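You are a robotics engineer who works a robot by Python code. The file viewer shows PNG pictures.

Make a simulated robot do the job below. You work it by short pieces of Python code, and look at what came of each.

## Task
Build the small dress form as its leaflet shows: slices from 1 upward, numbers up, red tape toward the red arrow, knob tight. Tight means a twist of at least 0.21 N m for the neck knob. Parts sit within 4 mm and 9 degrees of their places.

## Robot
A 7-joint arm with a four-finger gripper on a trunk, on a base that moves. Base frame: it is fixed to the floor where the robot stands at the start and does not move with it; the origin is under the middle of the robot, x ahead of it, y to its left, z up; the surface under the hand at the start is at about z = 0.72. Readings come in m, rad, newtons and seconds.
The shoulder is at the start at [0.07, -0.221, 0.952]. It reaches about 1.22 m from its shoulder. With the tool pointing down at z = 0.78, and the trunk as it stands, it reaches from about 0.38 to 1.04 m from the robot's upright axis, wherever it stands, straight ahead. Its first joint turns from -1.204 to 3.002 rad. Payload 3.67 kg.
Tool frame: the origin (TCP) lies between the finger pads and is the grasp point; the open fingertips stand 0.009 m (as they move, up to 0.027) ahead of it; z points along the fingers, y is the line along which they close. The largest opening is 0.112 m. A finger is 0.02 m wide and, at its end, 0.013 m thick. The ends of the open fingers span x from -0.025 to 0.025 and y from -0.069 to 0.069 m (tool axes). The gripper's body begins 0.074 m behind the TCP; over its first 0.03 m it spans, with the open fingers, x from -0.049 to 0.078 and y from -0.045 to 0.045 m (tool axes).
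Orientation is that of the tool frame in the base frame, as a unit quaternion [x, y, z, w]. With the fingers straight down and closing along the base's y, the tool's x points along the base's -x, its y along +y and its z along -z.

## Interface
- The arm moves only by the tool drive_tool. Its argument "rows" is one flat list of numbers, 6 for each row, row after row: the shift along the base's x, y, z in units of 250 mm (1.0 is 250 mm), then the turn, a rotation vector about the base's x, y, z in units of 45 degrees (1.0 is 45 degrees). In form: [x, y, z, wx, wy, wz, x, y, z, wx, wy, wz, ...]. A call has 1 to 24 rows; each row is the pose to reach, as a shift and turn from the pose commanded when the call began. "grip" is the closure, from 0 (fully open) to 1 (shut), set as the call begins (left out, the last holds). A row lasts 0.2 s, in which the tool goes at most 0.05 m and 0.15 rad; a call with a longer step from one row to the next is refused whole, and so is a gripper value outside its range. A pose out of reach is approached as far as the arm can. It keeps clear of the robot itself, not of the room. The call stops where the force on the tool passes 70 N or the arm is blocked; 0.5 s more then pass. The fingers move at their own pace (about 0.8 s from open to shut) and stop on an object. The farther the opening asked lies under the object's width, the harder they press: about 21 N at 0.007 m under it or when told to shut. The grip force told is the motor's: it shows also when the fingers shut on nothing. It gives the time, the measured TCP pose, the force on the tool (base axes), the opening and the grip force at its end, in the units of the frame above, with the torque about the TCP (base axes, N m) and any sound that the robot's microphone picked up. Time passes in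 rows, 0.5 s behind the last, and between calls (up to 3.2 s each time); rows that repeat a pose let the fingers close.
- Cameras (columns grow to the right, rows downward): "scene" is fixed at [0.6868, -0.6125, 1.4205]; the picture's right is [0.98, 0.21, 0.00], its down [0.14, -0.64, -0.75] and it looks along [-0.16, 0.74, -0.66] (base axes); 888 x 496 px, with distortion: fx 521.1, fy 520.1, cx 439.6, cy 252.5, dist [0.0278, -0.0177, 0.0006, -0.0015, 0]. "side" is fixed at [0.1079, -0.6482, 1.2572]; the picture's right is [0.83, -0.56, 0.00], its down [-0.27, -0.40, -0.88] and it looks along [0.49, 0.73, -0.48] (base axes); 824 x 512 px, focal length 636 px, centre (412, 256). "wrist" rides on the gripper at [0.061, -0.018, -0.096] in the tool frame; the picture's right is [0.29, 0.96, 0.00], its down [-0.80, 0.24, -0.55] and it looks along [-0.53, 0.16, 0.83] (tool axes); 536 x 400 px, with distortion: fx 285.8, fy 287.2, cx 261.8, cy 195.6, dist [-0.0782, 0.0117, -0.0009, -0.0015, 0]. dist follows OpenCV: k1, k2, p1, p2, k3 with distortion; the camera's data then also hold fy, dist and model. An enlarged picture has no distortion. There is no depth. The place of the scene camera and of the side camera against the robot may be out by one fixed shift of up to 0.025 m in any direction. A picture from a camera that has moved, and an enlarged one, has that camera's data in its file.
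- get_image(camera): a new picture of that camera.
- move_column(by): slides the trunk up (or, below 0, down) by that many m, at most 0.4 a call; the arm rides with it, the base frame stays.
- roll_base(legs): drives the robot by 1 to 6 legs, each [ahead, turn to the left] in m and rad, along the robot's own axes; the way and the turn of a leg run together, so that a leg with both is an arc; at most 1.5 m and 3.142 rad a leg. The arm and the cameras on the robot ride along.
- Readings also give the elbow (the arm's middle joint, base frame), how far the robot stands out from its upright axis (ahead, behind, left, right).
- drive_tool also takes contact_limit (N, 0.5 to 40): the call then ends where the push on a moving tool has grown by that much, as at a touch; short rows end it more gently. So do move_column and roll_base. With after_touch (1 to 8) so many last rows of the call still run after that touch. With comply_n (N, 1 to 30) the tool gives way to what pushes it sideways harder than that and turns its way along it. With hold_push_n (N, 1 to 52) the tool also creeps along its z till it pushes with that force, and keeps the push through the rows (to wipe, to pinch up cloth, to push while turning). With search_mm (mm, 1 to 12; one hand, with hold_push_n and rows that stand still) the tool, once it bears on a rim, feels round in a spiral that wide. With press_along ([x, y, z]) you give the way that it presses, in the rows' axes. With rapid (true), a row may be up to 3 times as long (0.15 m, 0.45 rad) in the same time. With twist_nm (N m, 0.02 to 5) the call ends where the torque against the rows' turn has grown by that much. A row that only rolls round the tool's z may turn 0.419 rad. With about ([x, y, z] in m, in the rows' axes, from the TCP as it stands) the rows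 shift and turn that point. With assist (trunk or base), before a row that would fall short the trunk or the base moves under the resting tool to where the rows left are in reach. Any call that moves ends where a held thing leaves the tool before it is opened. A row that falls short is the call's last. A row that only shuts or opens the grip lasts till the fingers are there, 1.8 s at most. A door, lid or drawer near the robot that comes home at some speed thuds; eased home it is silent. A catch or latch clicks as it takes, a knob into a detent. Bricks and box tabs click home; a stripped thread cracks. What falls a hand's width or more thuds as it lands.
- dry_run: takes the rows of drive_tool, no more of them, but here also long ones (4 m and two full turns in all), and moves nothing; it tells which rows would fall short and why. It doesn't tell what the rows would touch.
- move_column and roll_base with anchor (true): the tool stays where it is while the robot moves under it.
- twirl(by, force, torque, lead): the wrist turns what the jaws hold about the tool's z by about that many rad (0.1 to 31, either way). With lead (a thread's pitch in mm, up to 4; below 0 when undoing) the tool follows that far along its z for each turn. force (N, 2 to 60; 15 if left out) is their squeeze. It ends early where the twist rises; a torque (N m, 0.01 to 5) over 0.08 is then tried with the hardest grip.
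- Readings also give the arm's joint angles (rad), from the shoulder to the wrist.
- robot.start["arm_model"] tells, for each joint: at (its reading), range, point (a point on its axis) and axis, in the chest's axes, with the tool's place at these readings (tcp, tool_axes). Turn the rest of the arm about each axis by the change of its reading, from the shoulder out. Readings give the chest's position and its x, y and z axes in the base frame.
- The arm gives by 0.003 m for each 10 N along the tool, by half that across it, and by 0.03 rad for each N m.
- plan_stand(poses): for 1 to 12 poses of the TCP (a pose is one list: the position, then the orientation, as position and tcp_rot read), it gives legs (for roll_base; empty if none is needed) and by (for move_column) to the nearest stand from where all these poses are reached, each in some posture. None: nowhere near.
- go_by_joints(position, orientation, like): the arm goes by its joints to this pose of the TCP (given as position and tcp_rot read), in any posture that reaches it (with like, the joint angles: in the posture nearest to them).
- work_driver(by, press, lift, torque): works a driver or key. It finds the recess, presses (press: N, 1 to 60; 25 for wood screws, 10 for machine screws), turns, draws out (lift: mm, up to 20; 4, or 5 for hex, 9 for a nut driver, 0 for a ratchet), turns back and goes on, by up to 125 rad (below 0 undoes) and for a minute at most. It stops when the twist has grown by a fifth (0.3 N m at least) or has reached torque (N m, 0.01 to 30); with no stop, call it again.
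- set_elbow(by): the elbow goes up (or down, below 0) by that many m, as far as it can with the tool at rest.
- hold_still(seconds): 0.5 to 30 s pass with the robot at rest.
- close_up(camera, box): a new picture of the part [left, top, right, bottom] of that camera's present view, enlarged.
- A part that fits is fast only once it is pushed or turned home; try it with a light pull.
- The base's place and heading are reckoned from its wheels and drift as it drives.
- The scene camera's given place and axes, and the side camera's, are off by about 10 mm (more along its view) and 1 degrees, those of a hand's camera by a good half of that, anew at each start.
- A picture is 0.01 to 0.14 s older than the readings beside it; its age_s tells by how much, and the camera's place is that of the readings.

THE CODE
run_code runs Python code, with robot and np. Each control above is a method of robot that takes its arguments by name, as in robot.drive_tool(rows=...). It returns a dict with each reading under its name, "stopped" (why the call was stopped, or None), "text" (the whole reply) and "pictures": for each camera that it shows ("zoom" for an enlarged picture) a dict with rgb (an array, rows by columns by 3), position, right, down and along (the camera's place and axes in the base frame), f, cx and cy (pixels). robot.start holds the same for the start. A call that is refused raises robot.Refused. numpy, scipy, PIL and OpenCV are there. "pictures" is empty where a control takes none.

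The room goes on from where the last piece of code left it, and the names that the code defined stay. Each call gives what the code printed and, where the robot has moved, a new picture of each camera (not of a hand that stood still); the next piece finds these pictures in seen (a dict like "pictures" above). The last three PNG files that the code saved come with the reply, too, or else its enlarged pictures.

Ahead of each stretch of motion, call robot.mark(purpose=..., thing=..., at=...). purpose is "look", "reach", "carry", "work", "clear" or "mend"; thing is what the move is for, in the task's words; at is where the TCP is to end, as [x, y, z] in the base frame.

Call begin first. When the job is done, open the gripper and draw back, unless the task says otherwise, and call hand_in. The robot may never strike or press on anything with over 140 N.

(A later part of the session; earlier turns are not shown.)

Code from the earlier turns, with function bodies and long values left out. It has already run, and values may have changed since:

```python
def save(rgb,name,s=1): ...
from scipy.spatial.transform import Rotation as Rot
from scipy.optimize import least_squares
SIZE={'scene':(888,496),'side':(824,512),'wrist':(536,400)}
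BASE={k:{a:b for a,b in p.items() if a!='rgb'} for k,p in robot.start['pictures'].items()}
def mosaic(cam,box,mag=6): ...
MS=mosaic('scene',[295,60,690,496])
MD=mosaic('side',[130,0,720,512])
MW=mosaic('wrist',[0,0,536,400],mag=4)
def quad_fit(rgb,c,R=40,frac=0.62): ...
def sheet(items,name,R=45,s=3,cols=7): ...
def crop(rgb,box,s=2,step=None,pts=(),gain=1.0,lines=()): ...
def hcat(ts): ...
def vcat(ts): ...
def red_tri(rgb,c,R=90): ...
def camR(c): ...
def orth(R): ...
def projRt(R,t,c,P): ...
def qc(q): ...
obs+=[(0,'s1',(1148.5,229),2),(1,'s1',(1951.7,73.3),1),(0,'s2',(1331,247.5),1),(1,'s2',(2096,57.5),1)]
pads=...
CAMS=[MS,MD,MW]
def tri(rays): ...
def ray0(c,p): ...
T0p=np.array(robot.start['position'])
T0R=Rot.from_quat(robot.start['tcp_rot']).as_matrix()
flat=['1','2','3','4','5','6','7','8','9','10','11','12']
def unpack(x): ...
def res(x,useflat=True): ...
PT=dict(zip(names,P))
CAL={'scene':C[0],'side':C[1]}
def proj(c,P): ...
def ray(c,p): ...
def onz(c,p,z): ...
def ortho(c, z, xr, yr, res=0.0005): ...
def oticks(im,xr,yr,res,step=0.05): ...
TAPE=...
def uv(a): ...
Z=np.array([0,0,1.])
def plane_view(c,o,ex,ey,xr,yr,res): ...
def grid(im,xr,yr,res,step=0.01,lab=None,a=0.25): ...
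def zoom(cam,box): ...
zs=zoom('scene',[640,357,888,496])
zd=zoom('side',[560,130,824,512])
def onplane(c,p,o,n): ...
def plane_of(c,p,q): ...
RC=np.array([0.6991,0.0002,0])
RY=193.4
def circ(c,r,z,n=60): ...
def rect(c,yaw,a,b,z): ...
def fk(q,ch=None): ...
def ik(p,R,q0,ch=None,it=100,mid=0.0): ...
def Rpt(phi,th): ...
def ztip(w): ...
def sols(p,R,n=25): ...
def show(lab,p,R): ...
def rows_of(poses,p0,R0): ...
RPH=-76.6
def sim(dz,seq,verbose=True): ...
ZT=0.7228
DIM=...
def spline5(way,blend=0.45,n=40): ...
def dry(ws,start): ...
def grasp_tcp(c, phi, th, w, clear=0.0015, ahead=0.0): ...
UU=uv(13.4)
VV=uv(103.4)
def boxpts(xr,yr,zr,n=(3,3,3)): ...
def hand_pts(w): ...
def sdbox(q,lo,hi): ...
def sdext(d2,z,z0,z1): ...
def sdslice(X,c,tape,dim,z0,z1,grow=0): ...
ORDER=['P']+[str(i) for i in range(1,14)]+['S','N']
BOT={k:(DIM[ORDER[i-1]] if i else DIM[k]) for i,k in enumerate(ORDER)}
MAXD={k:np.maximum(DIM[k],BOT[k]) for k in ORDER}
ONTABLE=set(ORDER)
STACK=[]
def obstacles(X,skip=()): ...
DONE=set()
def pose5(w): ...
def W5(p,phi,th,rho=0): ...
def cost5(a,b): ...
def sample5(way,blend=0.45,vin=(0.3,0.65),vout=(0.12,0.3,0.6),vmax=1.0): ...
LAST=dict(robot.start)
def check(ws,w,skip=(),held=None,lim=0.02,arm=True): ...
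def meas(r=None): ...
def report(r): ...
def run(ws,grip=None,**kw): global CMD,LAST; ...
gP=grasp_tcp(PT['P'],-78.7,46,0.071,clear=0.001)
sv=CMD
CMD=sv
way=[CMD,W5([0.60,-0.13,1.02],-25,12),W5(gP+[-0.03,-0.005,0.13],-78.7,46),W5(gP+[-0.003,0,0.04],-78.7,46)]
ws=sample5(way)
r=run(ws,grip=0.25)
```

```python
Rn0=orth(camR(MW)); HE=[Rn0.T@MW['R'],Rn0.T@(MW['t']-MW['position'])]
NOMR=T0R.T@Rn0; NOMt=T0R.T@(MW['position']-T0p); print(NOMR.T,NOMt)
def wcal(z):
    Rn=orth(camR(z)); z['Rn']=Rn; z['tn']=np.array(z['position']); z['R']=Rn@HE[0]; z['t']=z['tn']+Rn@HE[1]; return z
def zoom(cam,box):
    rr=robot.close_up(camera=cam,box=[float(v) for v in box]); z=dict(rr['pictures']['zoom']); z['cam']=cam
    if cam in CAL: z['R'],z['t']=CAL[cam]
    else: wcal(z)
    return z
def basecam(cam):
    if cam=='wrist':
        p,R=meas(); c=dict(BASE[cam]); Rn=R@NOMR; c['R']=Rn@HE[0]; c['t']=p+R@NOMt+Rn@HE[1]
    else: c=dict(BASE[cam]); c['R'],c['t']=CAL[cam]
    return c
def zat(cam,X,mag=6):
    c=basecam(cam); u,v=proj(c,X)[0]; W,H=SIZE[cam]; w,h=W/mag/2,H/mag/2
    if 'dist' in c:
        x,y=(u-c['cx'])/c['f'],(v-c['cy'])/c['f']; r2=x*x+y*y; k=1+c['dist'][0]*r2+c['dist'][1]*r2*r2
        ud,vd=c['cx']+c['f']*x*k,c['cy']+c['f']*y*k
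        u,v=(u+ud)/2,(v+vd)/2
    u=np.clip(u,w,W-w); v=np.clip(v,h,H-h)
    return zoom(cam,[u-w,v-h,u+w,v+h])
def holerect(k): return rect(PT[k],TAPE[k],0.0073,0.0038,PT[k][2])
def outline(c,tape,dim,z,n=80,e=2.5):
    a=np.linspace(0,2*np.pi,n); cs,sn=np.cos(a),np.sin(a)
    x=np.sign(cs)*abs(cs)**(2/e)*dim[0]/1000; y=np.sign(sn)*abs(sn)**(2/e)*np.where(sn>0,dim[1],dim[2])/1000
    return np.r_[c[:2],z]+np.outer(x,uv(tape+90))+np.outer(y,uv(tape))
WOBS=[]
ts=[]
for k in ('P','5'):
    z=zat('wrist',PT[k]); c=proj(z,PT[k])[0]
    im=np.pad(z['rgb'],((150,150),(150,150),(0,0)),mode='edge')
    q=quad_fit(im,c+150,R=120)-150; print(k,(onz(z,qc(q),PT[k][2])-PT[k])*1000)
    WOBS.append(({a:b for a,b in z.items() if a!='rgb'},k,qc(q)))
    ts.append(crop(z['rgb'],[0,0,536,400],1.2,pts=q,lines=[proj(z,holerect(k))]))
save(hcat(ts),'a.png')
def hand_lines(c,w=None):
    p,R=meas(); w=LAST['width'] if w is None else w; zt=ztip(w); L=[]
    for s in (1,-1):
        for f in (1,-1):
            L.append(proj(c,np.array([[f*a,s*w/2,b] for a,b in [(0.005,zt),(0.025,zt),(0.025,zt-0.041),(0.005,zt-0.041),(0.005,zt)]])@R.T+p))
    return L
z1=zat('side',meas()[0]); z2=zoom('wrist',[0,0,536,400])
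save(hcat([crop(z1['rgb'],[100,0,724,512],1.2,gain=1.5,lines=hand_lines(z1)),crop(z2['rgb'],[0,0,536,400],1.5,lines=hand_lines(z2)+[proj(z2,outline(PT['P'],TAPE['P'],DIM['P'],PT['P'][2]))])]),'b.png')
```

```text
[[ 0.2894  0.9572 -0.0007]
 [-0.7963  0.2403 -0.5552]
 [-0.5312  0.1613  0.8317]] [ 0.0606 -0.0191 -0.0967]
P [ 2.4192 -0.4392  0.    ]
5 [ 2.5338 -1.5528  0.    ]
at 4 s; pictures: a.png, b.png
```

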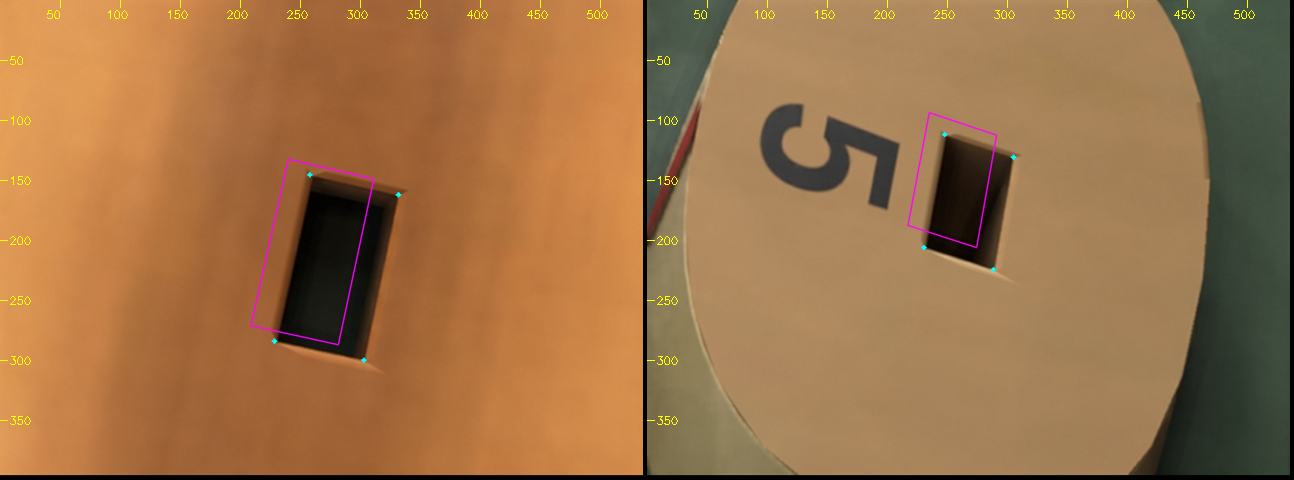

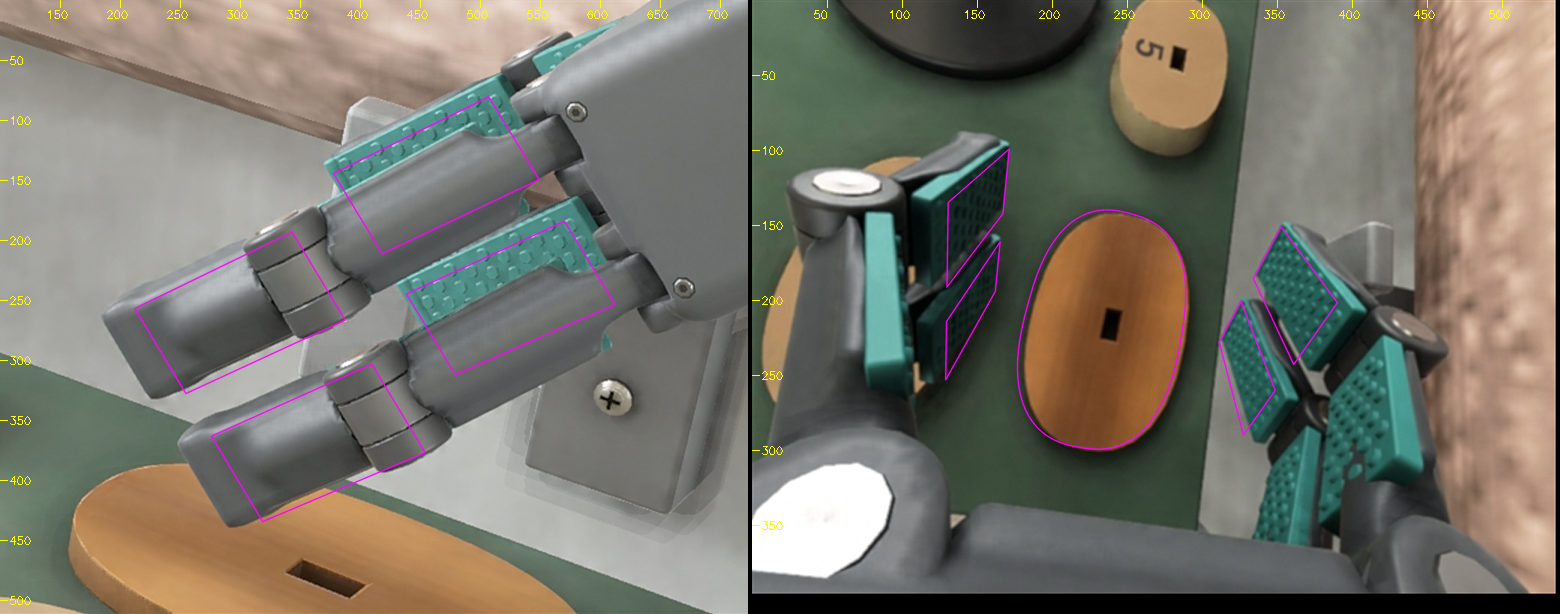

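```python
p,R=meas(); print(R.T@(z2['tn']-p), (R.T@z2['Rn']).T)
for i in range(3):
    g=robot.get_image(camera='wrist'); print(g['pictures']['wrist']['position'],g['pictures']['wrist']['along'],[k for k in g.keys()][:8], g.get('position'))
print(fk(np.array(LAST['joint angles']))[0], p)
save(hcat([crop(z1['rgb'],[540,60,720,280],3.5,gain=1.5),crop(z1['rgb'],[360,90,560,320],3.5,gain=1.5)]),'a.png')
```

```text
[ 0.0616 -0.0186 -0.0965] [[ 0.2895  0.9572 -0.0014]
 [-0.7976  0.2404 -0.5533]
 [-0.5292  0.1612  0.833 ]]
[ 0.8293 -0.1773  0.9086] [ 0.1119  0.2604 -0.959 ] ['stopped', 'text', 'taken', 'pictures'] None
[ 0.8293 -0.1773  0.9086] [ 0.1119  0.2604 -0.959 ] ['stopped', 'text', 'taken', 'pictures'] None
[ 0.8293 -0.1773  0.9086] [ 0.1119  0.2604 -0.959 ] ['stopped', 'text', 'taken', 'pictures'] None
[ 0.8415 -0.1464  0.7983] [ 0.8422 -0.1474  0.7973]
at 4 s; pictures: a.png
```

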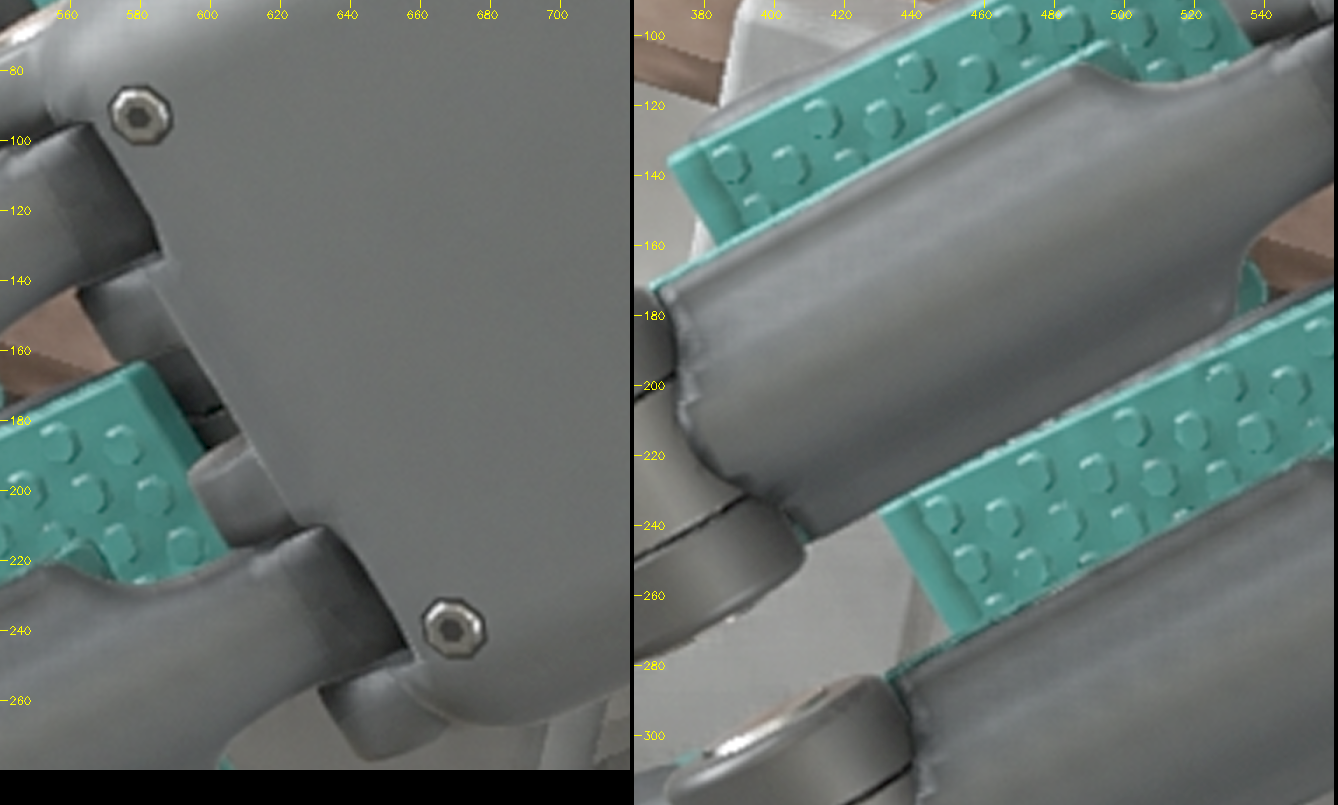

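```python
def nrm(c,p): return np.array([(p[0]-c['cx'])/c['f'],(p[1]-c['cy'])/c['f']])
VIEWS=[]   # nominal wrist camera pose + reading
def new_view(z=None):
    z=z or wcal(dict(robot.get_image(camera='wrist')['pictures']['wrist']))
    for i,v in enumerate(VIEWS):
        if np.allclose(v['tn'],z['tn'],atol=1e-6) and np.allclose(v['Rn'],z['Rn'],atol=1e-6): return i
    p,R=meas(); VIEWS.append(dict(Rn=z['Rn'],tn=z['tn'],p=p,R=R,w=LAST['width'],cmd=CMD.copy())); return len(VIEWS)-1
VIEWS.append(dict(Rn=Rn0,tn=np.array(MW['position']),p=T0p,R=T0R,w=0.1122,cmd=W5(T0p,0,0)))
v1=new_view(z2)
OB=[]  # (cam, view, name, normalized, sigma)
CN=['scene','side','wrist']
for ci,n,p_,s in obs: OB.append((CN[ci],0,n,nrm(CAMS[ci],p_),s/CAMS[ci]['f']))
for ci,a,p_ in pads: OB.append((CN[ci],0,a,nrm(CAMS[ci],p_),(3 if ci==1 else 5)/CAMS[ci]['f']))
for z,k,p_ in WOBS: OB.append(('wrist',v1,k,nrm(z,p_),1.2/z['f']))
OB+=[('side',v1,'s1',nrm(z1,(579.8,93.3)),1/z1['f']),('side',v1,'s2',nrm(z1,(669.3,239.7)),1/z1['f']),('side',v1,(1,1,1),nrm(z1,(370,135.5)),2.5/z1['f']),('side',v1,(-1,-1,1),nrm(z1,(430,236.5)),2.5/z1['f'])]
SP={k:v.copy() for k,v in PT.items() if k not in('s1','s2')}
FIX0={'scene':(orth(camR(MS)),np.array(MS['position'])),'side':(orth(camR(MD)),np.array(MD['position']))}
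def update_nom():
    global NOMR,NOMt
    NOMR=Rot.from_matrix([v['R'].T@v['Rn'] for v in VIEWS]).mean().as_matrix()
    NOMt=np.mean([v['R'].T@(v['tn']-v['p']) for v in VIEWS]+[np.array([0.061,-0.0184,-0.0963])]*2,0)
def toolpose(v): R=v['Rn']@NOMR.T; return v['tn']-R@NOMt,R
def BA(sp=0.0003,sr=0.0008,verbose=True):
    global HE,CAL,SP,BAX,HANDP
    update_nom()
    nm=sorted({o[2] for o in OB if isinstance(o[2],str) and o[2] not in('s1','s2')}); vs=sorted({o[1] for o in OB})
    def un(x):
        fx={c:(Rot.from_rotvec(x[6*i:6*i+3]).as_matrix()@FIX0[c][0],FIX0[c][1]+x[6*i+3:6*i+6]+x[18:21]) for i,c in enumerate(('scene','side'))}
        he=[Rot.from_rotvec(x[12:15]).as_matrix(),x[15:18]]
        dv={v:x[27+6*i:33+6*i] for i,v in enumerate(vs)}
        return fx,he,x[21:27],dv,dict(zip(nm,x[27+6*len(vs):].reshape(-1,3)))
    def rs(x):
        fx,he,hp,dv,Pp=un(x); r=[]; TP={};WC={}
        for v in vs:
            p,R=toolpose(VIEWS[v]); p=p+dv[v][:3]; R=Rot.from_rotvec(dv[v][3:]).as_matrix()@R; TP[v]=(p,R)
            Rn=R@NOMR; WC[v]=(Rn@he[0],p+R@NOMt+Rn@he[1])
        for cam,v,n,uvn,s in OB:
            if n in('s1','s2'): X=TP[v][0]+TP[v][1]@np.array([hp[3]*(1 if n=='s1' else -1),hp[4],hp[5]])
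            elif isinstance(n,tuple): w=VIEWS[v]['w']; X=TP[v][0]+TP[v][1]@np.array([n[0]*0.015+n[1]*hp[0],n[2]*(w/2+hp[1]),ztip(w)+hp[2]])
            else: X=Pp[n]
            Rc,tc=WC[v] if cam=='wrist' else fx[cam]
            q=(X-tc)@Rc; r+=[(q[0]/q[2]-uvn[0])/s,(q[1]/q[2]-uvn[1])/s]
        for i,(a,b) in enumerate([(0.012,0.008),(0.012,0.008),(0.008,0.004)]): r+=list(x[6*i:6*i+3]/a)+list(x[6*i+3:6*i+6]/b)
        r+=list(x[18:21]/0.015)+[(hp[0]-0.01)/0.001,hp[1]/0.0007,hp[2]/0.0005]
        for v in vs: r+=list(dv[v][:3]/sp)+list(dv[v][3:]/sr)
        z=np.array([Pp[n][2] for n in flat]); r+=list((z-z.mean())/0.0001)
        for n,z0,s in ZPRI: r.append((Pp[n][2]-z0)/s)
        return np.array(r)
    x0=np.r_[np.zeros(21),0.01,0,0,0.0188,-0.041,-0.087,np.zeros(6*len(vs)),np.ravel([SP[n] for n in nm])]
    so=least_squares(rs,x0,x_scale=0.001,method='lm'); fx,he,hp,dv,Pp=un(so.x)
    HE=he; CAL=fx; SP.update(Pp); BAX=so; HANDP=hp
    MS['R'],MS['t']=CAL['scene']; MD['R'],MD['t']=CAL['side']
    if verbose:
        print('cost',so.cost,'he',so.x[12:18],'hand',hp); print('views',{v:np.round(np.r_[d[:3]*1000,np.degrees(d[3:])],2).tolist() for v,d in dv.items()})
        e=so.fun[:2*len(OB)].reshape(-1,2); print('big',[(o[0],o[1],o[2],np.round(a,1).tolist()) for o,a in zip(OB,e) if abs(a).max()>1.5])
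        print({n:np.round(SP[n],4).tolist() for n in ('P','1','2','3','5','7','stud','r1','r2')})
ZPRI=[]
BA()
for v in VIEWS: print(toolpose(v)[0],v['p'],v['cmd'][:3])
```

```text
cost 419.1044662662416 he [-0.0024 -0.0029  0.015   0.0027 -0.0001  0.0056] hand [ 0.0087  0.0005 -0.0007  0.0191 -0.0416 -0.0881]
views {0: [-0.06, 0.31, -0.04, -0.01, 0.06, -0.02], 1: [0.06, -0.31, 0.05, 0.08, -0.07, 0.05]}
big [('side', 0, 'P', [-1.8, -0.3]), ('side', 0, (1, -1, 1), [-2.3, 0.5]), ('side', 0, (-1, -1, 1), [-2.3, 0.5]), ('wrist', 0, (1, 1, -1), [-0.3, 1.6]), ('wrist', 0, (1, -1, -1), [-0.1, -3.9]), ('wrist', 0, (-1, 1, -1), [0.0, 1.6]), ('wrist', 0, (1, 1, 1), [-1.8, 0.2]), ('wrist', 0, (1, -1, 1), [1.7, -4.2]), ('wrist', 0, (-1, -1, 1), [2.1, -2.2]), ('side', 1, 's1', [-1.3, -2.9]), ('side', 1, 's2', [-1.0, -2.8]), ('side', 1, (-1, -1, 1), [13.8, 22.6])]
{'P': [0.8466, -0.1496, 0.7277], '1': [0.4527, 0.1947, 0.7379], '2': [0.4684, -0.2313, 0.7379], '3': [0.3611, 0.3283, 0.7379], '5': [0.823, -0.0078, 0.7379], '7': [0.7576, 0.157, 0.7379], 'stud': [0.7009, -0.0007, 1.0657], 'r1': [0.6992, -0.0083, 1.051], 'r2': [0.696, 0.0052, 1.051]}
[0.6215 0.0469 1.0452] [0.6209 0.0474 1.0449] [0.6209 0.0474 1.0449]
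[ 0.8421 -0.1469  0.7978] [ 0.8422 -0.1474  0.7973] [ 0.8408 -0.1466  0.7977]
at 4 s; pictures: none, as the robot has not moved
```

```python
OB=[(o if not(o[0]=='side' and o[1]==1 and o[2]==(-1,-1,1)) else (o[0],o[1],(-1,1,1),o[3],o[4])) for o in OB]
BA()
print(SP['P']-PT['P'],SP['3']-PT['3'],SP['stud']-PT['stud'])
```

```text
cost 10.875795475878103 he [-0.0012 -0.0008  0.0089  0.0027 -0.0008  0.0053] hand [ 0.0099  0.0009 -0.0001  0.0189 -0.041  -0.0875]
views {0: [-0.06, 0.06, -0.12, 0.01, 0.0, 0.0], 1: [0.06, -0.06, 0.12, -0.02, 0.0, -0.0]}
big []
{'P': [0.8464, -0.1486, 0.7288], '1': [0.4513, 0.192, 0.7386], '2': [0.47, -0.2324, 0.7386], '3': [0.359, 0.3245, 0.7386], '5': [0.8221, -0.007, 0.7386], '7': [0.7556, 0.1567, 0.7386], 'stud': [0.7004, -0.0003, 1.0653], 'r1': [0.6987, -0.0081, 1.0507], 'r2': [0.6955, 0.0053, 1.0507]}
[ 0.0025 -0.0012 -0.0022] [-0.0011  0.0021 -0.002 ] [ 0.0013 -0.0005  0.0002]
at 4 s; pictures: none, as the robot has not moved
```

```python
PT.update(SP); ZT=0.7206; RC=np.r_[SP['stud'][:2],0]
gP=grasp_tcp(PT['P'],-78.7,46,0.084,clear=0.0)
off=toolpose(VIEWS[-1])[0]-CMD[:3]; print(off,gP)
tgt=gP-np.r_[off[:2],0]
n=8
ws=[W5(CMD[:3]+(tgt+[0,0,0.004]-CMD[:3])*(i+1)/n,-78.7,46) for i in range(n)]+[W5(tgt+[0,0,0.004-0.0008*(i+1)],-78.7,46) for i in range(9)]
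ws.append(ws[-1]+[0,0,0.003,0,0,0])
check(ws[:n],0.084)
r=run(ws,contact_limit=2.5,after_touch=1); print(r['text'])
v=new_view(); print(toolpose(VIEWS[v])[0])
```

```text
[ 0.0014 -0.0003  0.    ] [ 0.8458 -0.1456  0.7524]
rows 8 | on 11 3mm(finger@5.2), table 4mm(finger@8.0), on P 5mm(finger@7.0), bracket 11mm(finger@8.0), leaflet2 16mm(wrist@8.0) | q [ 2.18  0.29  0.21  1.41  0.49 -1.08  1.  ]
t 8.0 stop None pos [ 0.843  -0.1461  0.7543] dpos mm [-1.4 -0.8  2.1] drot deg [0.1  0.03 0.08] F [-0.2, 0.1, 0.2] T [0.0, -0.04, -0.01] w 0.0843 gf 0.0 q [2.176, 0.281, 0.199, 1.405, 0.506, -1.087, 0.986] elbow [0.5008, -0.359, 1.2073] chest [0.0004, -0.0002, 0.9515]
time_s: 8.0
position: [0.843, -0.1461, 0.7543]
tcp_rot: [0.583, 0.712, 0.248, -0.303]
force: [-0.2, 0.1, 0.2]
torque: [0.0, -0.04, -0.01]
width: 0.0843
gripper_force: 0.0
joint angles: [2.176, 0.281, 0.199, 1.405, 0.506, -1.087, 0.986]
elbow: [0.5008, -0.359, 1.2073]
joints allow a turn about the tool's z of: [2.269, -4.887]
a touch in row 16; it went on from row 18
trunk travel left (down, up): [-0.4, 0.44]
robot x, y, heading: [-0.0027, -0.0005, 0.001]
stands out: [0.943, 0.28, 0.3, 0.437]
chest position: [0.0004, -0.0002, 0.9515]
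chest axes: [[1.0, 0.0, -0.0001], [0.0, 1.0, 0.0004], [0.0001, -0.0004, 1.0]]
[ 0.8458 -0.1466  0.754 ]
at 8 s; pictures: scene, wrist, side
```

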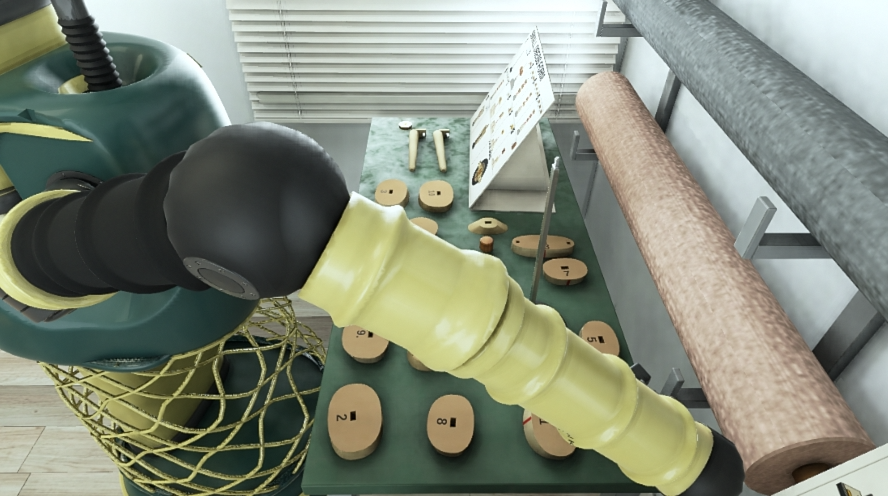

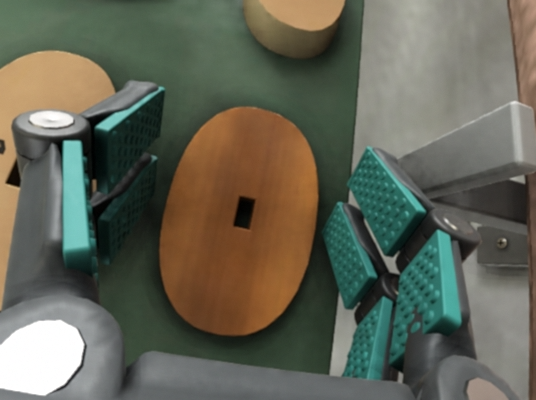

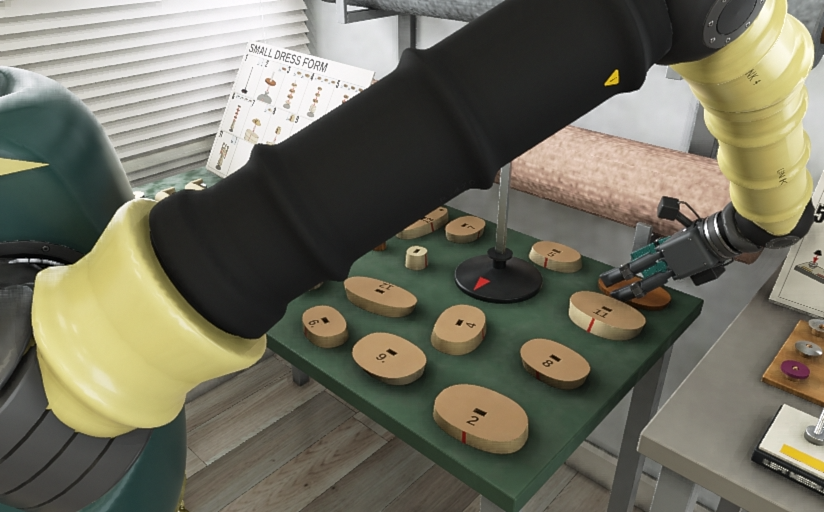

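```python
def to5(p,R,phi0,th0):
    f=lambda a: Rot.from_matrix(pose5(np.r_[p,a])[1]@R.T).as_rotvec()
    return np.r_[p,least_squares(f,[phi0,th0,0]).x]
def sync():
    global CMD
    v=new_view(); update_nom(); p,R=toolpose(VIEWS[v]); old=CMD.copy(); CMD=to5(p,R,CMD[3],CMD[4])
    print('sync v%d'%v,CMD,'d',np.round(np.r_[(CMD-old)[:3]*1000,(CMD-old)[3:]],2)); return v
def findhole(z,X,R=130,frac=0.62):
    c=proj(z,X)[0]; im=np.pad(z['rgb'],((200,200),(200,200),(0,0)),mode='edge')
    return quad_fit(im,c+200,R=R,frac=frac)-200
v=sync()
z=zat('wrist',PT['P']); q=findhole(z,PT['P']); print((onz(z,qc(q),PT['P'][2])-PT['P'])*1000)
OB.append(('wrist',v,'P',nrm(z,qc(q)),1.5/z['f']))
zP0=z; zPfull0=zat('wrist',PT['P'],1.6)
r=run([CMD]*3,grip=1-0.060/0.1122)
v=sync()
z=zat('wrist',PT['P']); q2=findhole(z,PT['P']); print((onz(z,qc(q2),PT['P'][2])-PT['P'])*1000)
zP1=z; zPfull1=zat('wrist',PT['P'],1.6)
save(vcat([hcat([crop(a['rgb'],[0,0,536,400],1.2,pts=b,gain=1.4,lines=[proj(a,holerect('P'))]) for a,b in ((zP0,q),(zP1,q2))]),hcat([crop(a['rgb'],[0,0,536,400],1.2,lines=[proj(a,outline(PT['P'],TAPE['P'],DIM['P'],PT['P'][2]))]) for a in (zPfull0,zPfull1)])]),'a.png')
```

```text
sync v2 [  0.8452  -0.1465   0.7541 -78.5523  46.0933  -0.0287] d [ 0.8  -1.24  1.83  0.15  0.09 -0.03]
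[ 0.0246 -0.9133  0.    ]
t 9.0 stop None pos [ 0.8432 -0.1457  0.7548] dpos mm [-2.   0.8  0.7] drot deg [ 0.01 -0.02 -0.07] F [-0.3, -0.5, 1.7] T [-0.02, 0.02, 0.03] w 0.0721 gf 20.9 q [2.176, 0.281, 0.199, 1.403, 0.506, -1.089, 0.986] elbow [0.5008, -0.359, 1.2073] chest [0.0005, -0.0003, 0.9516]
sync v3 [  0.845   -0.1461   0.7546 -78.5631  46.1051  -0.0436] d [-0.21  0.4   0.54 -0.01  0.01 -0.01]
[-0.723  -0.4571  0.    ]
at 9 s; pictures: scene, wrist, side, a.png
```

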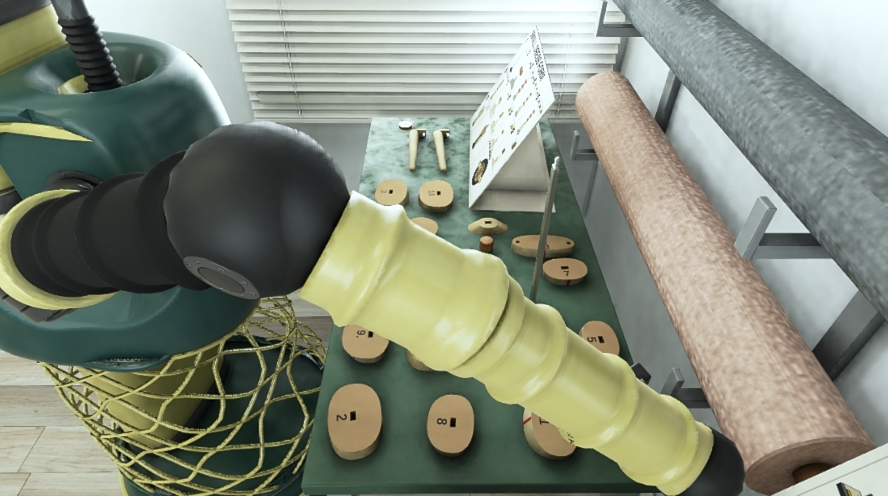

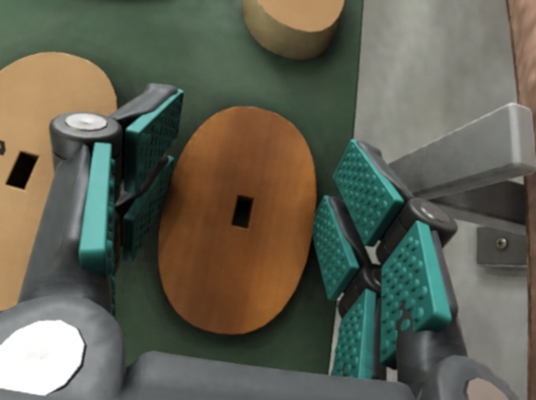

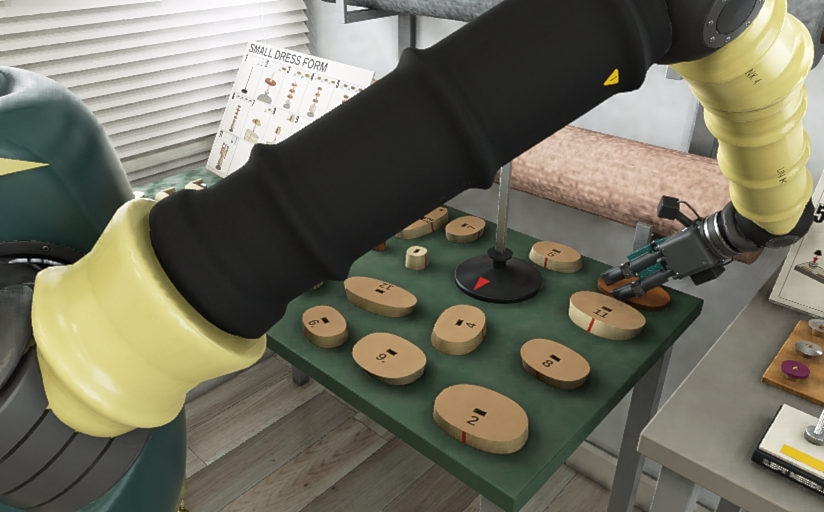

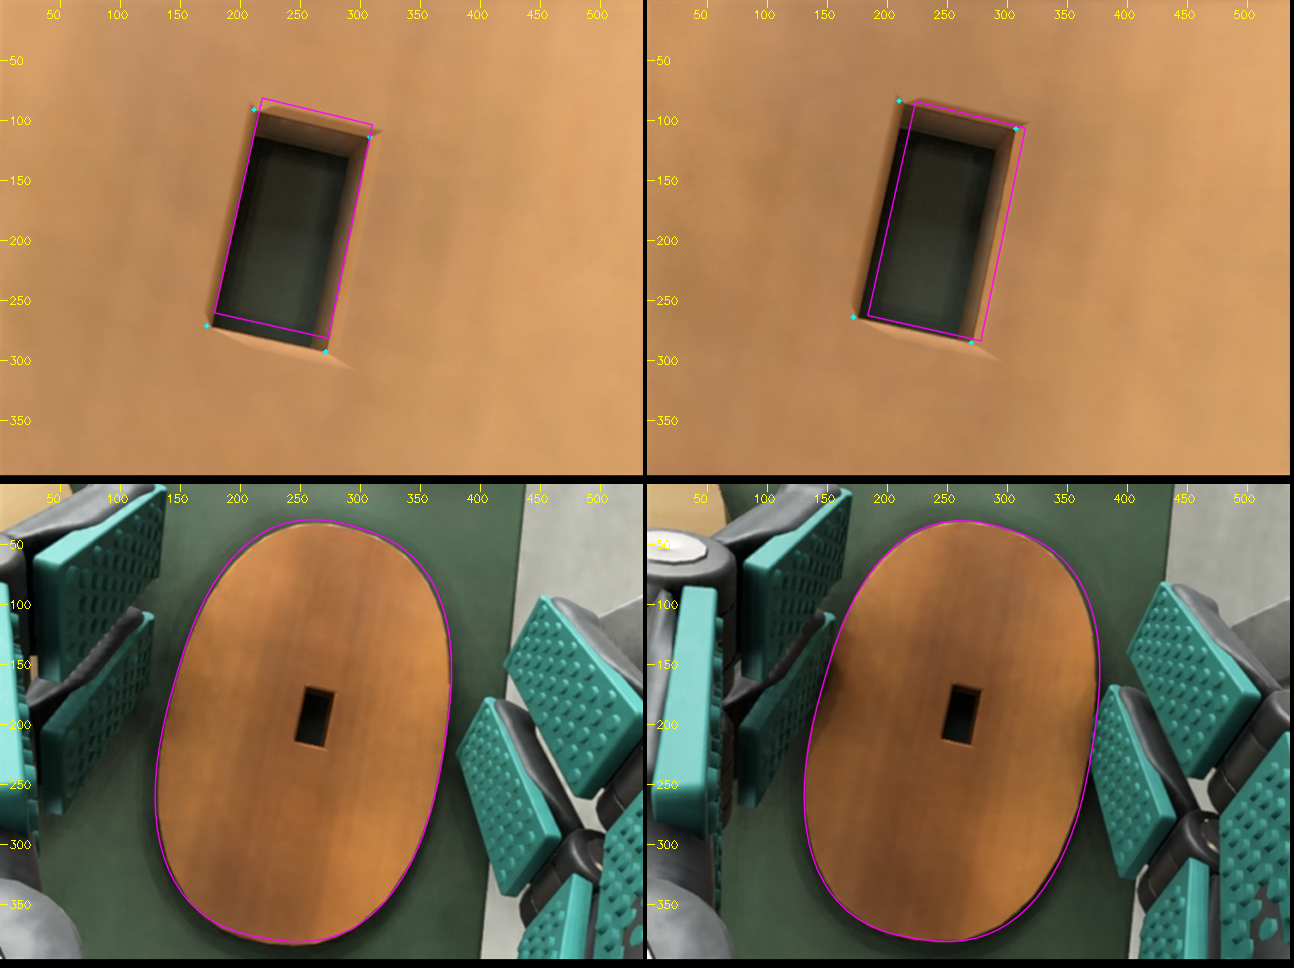

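```python
def quad_world(z,q,zz):
    Q=np.array([onz(z,p,zz) for p in q]); e=np.roll(Q,-1,0)-Q; L=np.linalg.norm(e,axis=1); i=0 if L[0]+L[2]>L[1]+L[3] else 1
    d=e[i]-e[i+2]; return Q.mean(0),np.degrees(np.arctan2(d[1],d[0])),(L[i]+L[i+2])*500,(L[1-i]+L[3-i])*500
def Ryaw(a): return Rot.from_euler('z',a,degrees=True).as_matrix()
def set_inhand(c,tape):
    global INH
    p,R=pose5(CMD); INH=(R.T@(c-p),R.T@Ryaw(tape))   # top centre of the hole, part axes (x = tape)
def part_pose(w=None):
    p,R=pose5(CMD if w is None else w); return p+R@INH[0],R@INH[1]
def tool_for(c,Rp,phi0,th0):
    R=Rp@INH[1].T; return to5(np.array(c)-R@INH[0],R,phi0,th0)
def held_pts(k,t):
    L=np.vstack([outline(np.zeros(3),0,DIM[k],0,25),outline(np.zeros(3),0,BOT[k],-t,25),outline(np.zeros(3),0,np.array(BOT[k])*0.6,-t,15),outline(np.zeros(3),0,np.array(BOT[k])*0.3,-t,9)])
    return L@INH[1].T+INH[0]
c,a,l1,l2=quad_world(zP1,q2,PT['P'][2]); print(c,a,l1,l2, quad_world(zP0,q,PT['P'][2]))
set_inhand(c,191.3+((a-101.3+90)%180-90)); print(INH[0])
ONTABLE.discard('P'); STUD=SP['stud'][2]
Wt_=tool_for([RC[0],RC[1],STUD+0.0082+0.004],Ryaw(RY),-77,46); print(Wt_)
def sh(w,d): w=np.array(w,float); w[:3]+=d; return w
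way=[CMD,sh(CMD,[-0.003,0,0.07]),sh(Wt_,[0.035,-0.12,0.03]),sh(Wt_,[0,0,0.022]),Wt_]
ws=sample5(way,blend=[(0.5,0.4),(0.35,0.5),(0.45,0.8)]); check(ws,0.072,held=held_pts('P',0.008),lim=0.03)
```

```text
[ 0.8457 -0.1489  0.7288] -78.28389548593822 14.672272876017022 7.981788808482236 (array([ 0.8464, -0.1495,  0.7288]), np.float64(-78.48095163778085), np.float64(14.623172036851141), np.float64(7.947620431454816))
[-0.0206  0.0001  0.0158]
[  0.6997   0.0025   1.1034 -76.8792  46.1051  -0.0436]
rows 14 | table 4mm(held@0.2), rod 5mm(held@14.0), on 11 10mm(finger@1.0), leaflet2 16mm(wrist@0.2), bracket 17mm(finger@0.2) | q [ 2.73  0.2   0.35  1.64  0.53 -1.2   1.38]
at 9 s; pictures: none, as the robot has not moved
```

```python
robot.mark(purpose='carry',thing='base plate',at=[float(Wt_[0]),float(Wt_[1]),0.807])
r=run(ws); v=sync()
c,Rp=part_pose()
zA=zat('wrist',c); zB=zat('wrist',c,1.6)
def part_lines(z,k,t):
    c,Rp=part_pose(); T=lambda L: proj(z,L@Rp.T+c)
    return [T(rect([0,0],0,0.0073,0.0038,0)),(T(rect([0,0],0,0.0073,0.0038,-t)),(0,255,0)),T(outline(np.zeros(3),0,DIM[k],0))]
def rod_lines(z):
    return [(proj(z,circ(RC,0.002,STUD)),(255,255,0)),(proj(z,rect(RC,RY,0.007,0.0035,SP['r1'][2])),(255,128,0))]
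save(hcat([crop(a['rgb'],[0,0,536,400],1.4,lines=part_lines(a,'P',0.0082)+rod_lines(a)) for a in (zA,zB)]),'a.png')
save(crop(zA['rgb'],[150,60,400,330],3.5,gain=1.3),'b.png')
```

```text
t 12.1 stop None pos [0.6993 0.0026 1.103 ] dpos mm [-0.4  0.1 -0.4] drot deg [ 0.01 -0.23 -0.23] F [0.1, 0.4, -0.2] T [-0.01, -0.02, -0.02] w 0.0721 gf 21.3 q [2.749, 0.15, 0.29, 1.646, 0.6, -1.222, 1.332] elbow [0.3013, -0.2881, 1.414] chest [0.0005, -0.0001, 0.9516]
sync v4 [  0.6992   0.0019   1.1035 -77.1975  45.9764   0.1158] d [-0.46 -0.6   0.11 -0.32 -0.13  0.16]
at 12 s; pictures: scene, wrist, side, a.png, b.png
```

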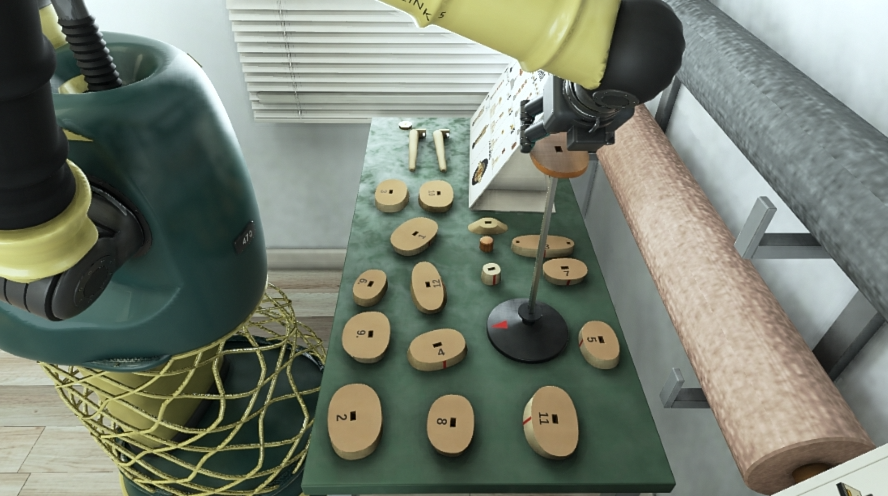

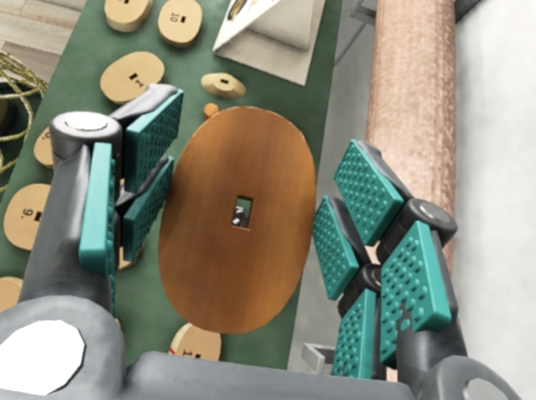

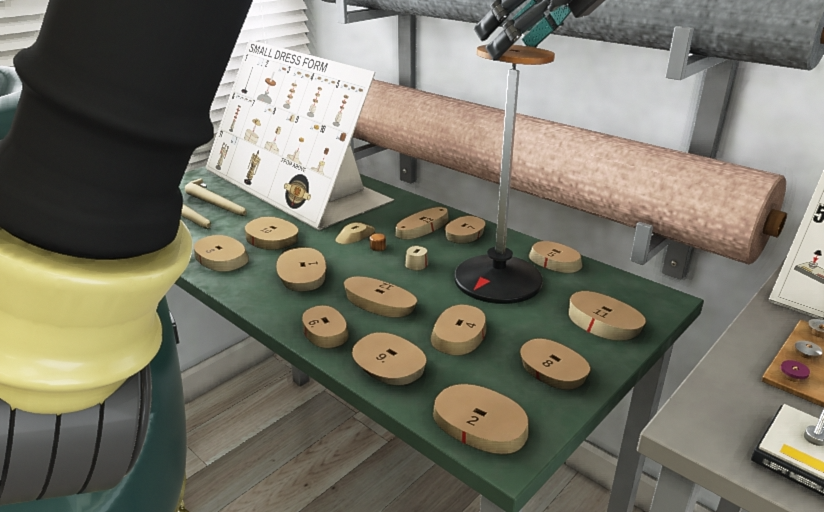

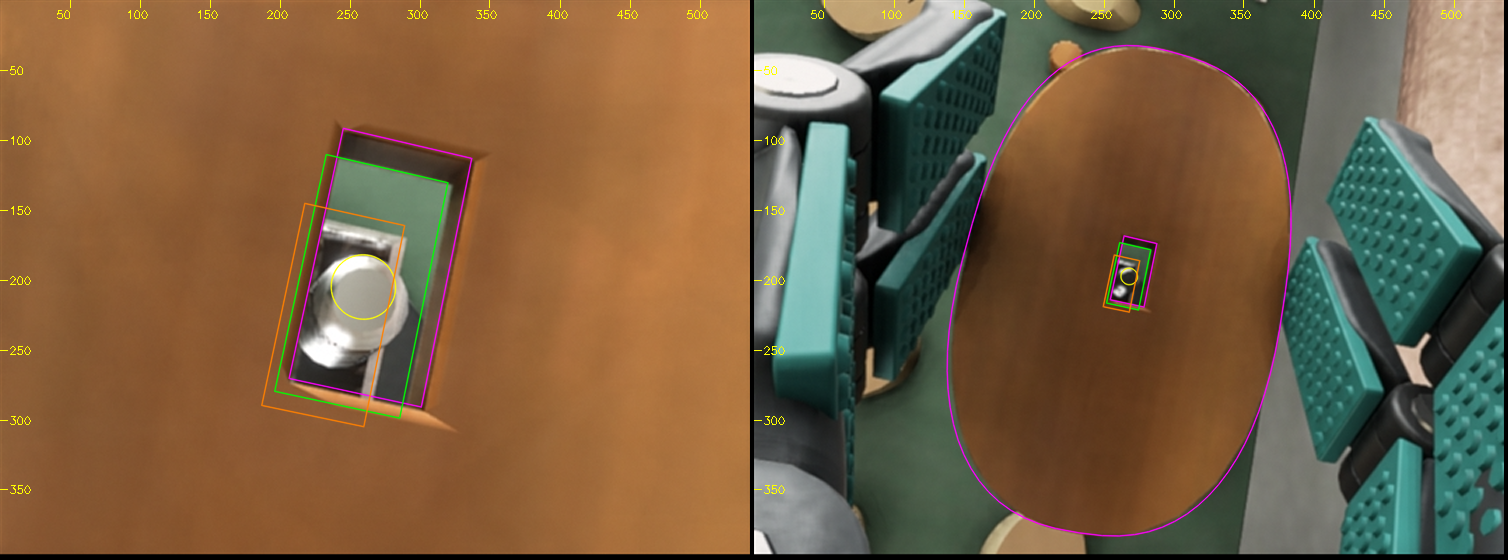

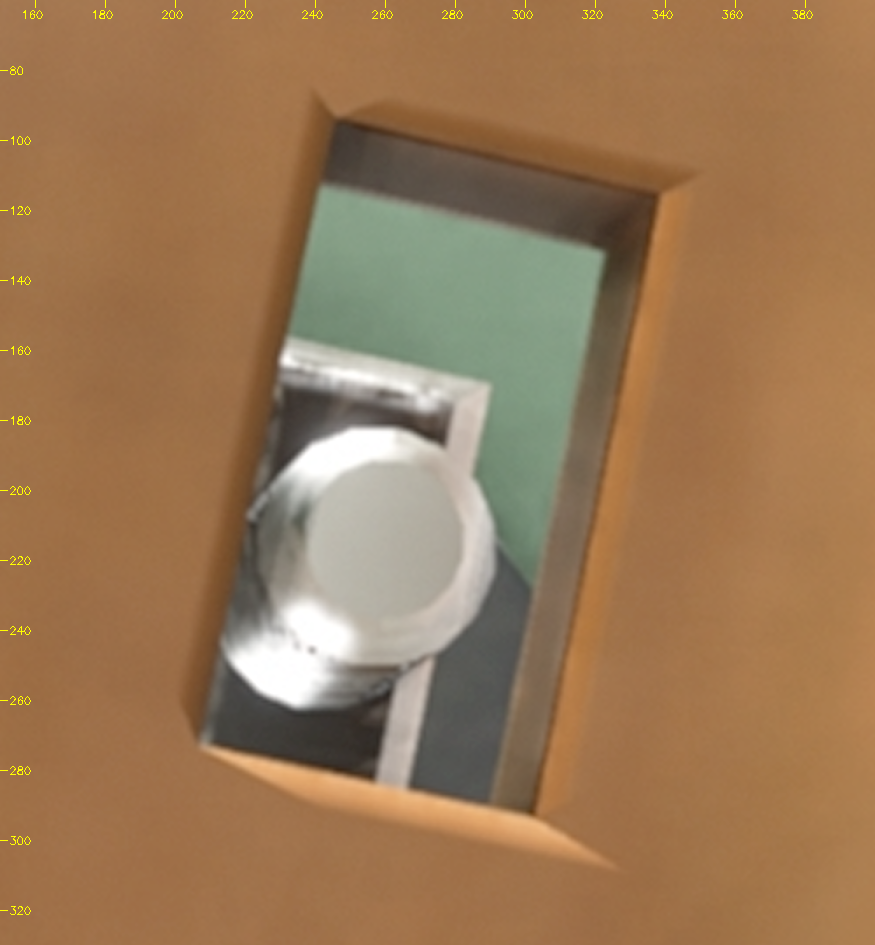

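```python
OB.append(('wrist',v,'stud',nrm(zA,(260.2,214.5)),1.0/zA['f']))
items=[]
for k in ('1','10','3','S'):
    z=zat('wrist',PT[k]); q=findhole(z,PT[k],R=50); print(k,(onz(z,qc(q),PT[k][2])-PT[k])*1000); items.append((k,z['rgb'],q))
    OB.append(('wrist',v,k,nrm(z,qc(q)),0.8/z['f']))
c,Rp=part_pose()
zS=zat('scene',c); zD=zat('side',c)
qS=findhole(zS,c,R=50); items.append(('sc',zS['rgb'],qS))
sheet(items,'a.png',R=45,s=3,cols=5)
BA()
PT.update(SP); RC=np.r_[SP['stud'][:2],0]; STUD=SP['stud'][2]
for z in (zS,zD): z['R'],z['t']=CAL[z['cam']]
wcal(zA); wcal(zP1); wcal(zB)
save(vcat([crop(a['rgb'],[100,100,780,420],1.8,lines=part_lines(a,'P',0.0082)+rod_lines(a)+[proj(a,outline(c,RY,DIM['P'],c[2]-0.0082))]) for a in (zS,zD)]),'b.png')
qA=np.array([(246,93.5),(338.5,115),(303.5,293),(207.5,272.5)])
print('hole by triangulation',tri([ray(zA,qc(qA)),ray(zS,qc(qS))]),'model',c)
```

```text
1 [ 1.775  -0.8937  0.    ]
10 [ 2.2271 -1.3865  0.    ]
3 [ 6.7925 -6.4682  0.    ]
S [ 1.7483 -1.453   0.    ]
cost 134.9552509932929 he [ 0.     -0.0039  0.0114  0.0025 -0.0011  0.0052] hand [ 0.0099  0.0007 -0.0004  0.0189 -0.0406 -0.0874]
views {0: [0.06, 0.3, -0.36, 0.04, -0.02, 0.06], 1: [0.04, -0.48, 0.03, -0.04, -0.0, 0.0], 2: [-0.19, 0.34, 0.05, 0.0, 0.0, -0.0], 4: [0.1, -0.17, 0.29, 0.03, 0.08, -0.03]}
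big [('scene', 0, '3', [0.8, 2.2]), ('side', 0, '1', [-2.4, -0.5]), ('side', 0, '3', [4.1, 1.9]), ('side', 0, '10', [-1.7, -0.6]), ('wrist', 4, '1', [2.6, 5.4]), ('wrist', 4, '10', [0.6, 4.5]), ('wrist', 4, '3', [-3.2, -10.5]), ('wrist', 4, 'S', [1.1, 2.3])]
{'P': [0.8454, -0.149, 0.7292], '1': [0.4517, 0.1914, 0.739], '2': [0.4698, -0.232, 0.7389], '3': [0.3603, 0.3228, 0.7388], '5': [0.8214, -0.0078, 0.739], '7': [0.7553, 0.1554, 0.739], 'stud': [0.7001, -0.0009, 1.0649], 'r1': [0.6983, -0.0087, 1.0503], 'r2': [0.6951, 0.0048, 1.0503]}
hole by triangulation [ 0.6991 -0.0008  1.077 ] model [ 0.7    -0.001   1.0777]
at 12 s; pictures: a.png, b.png
```

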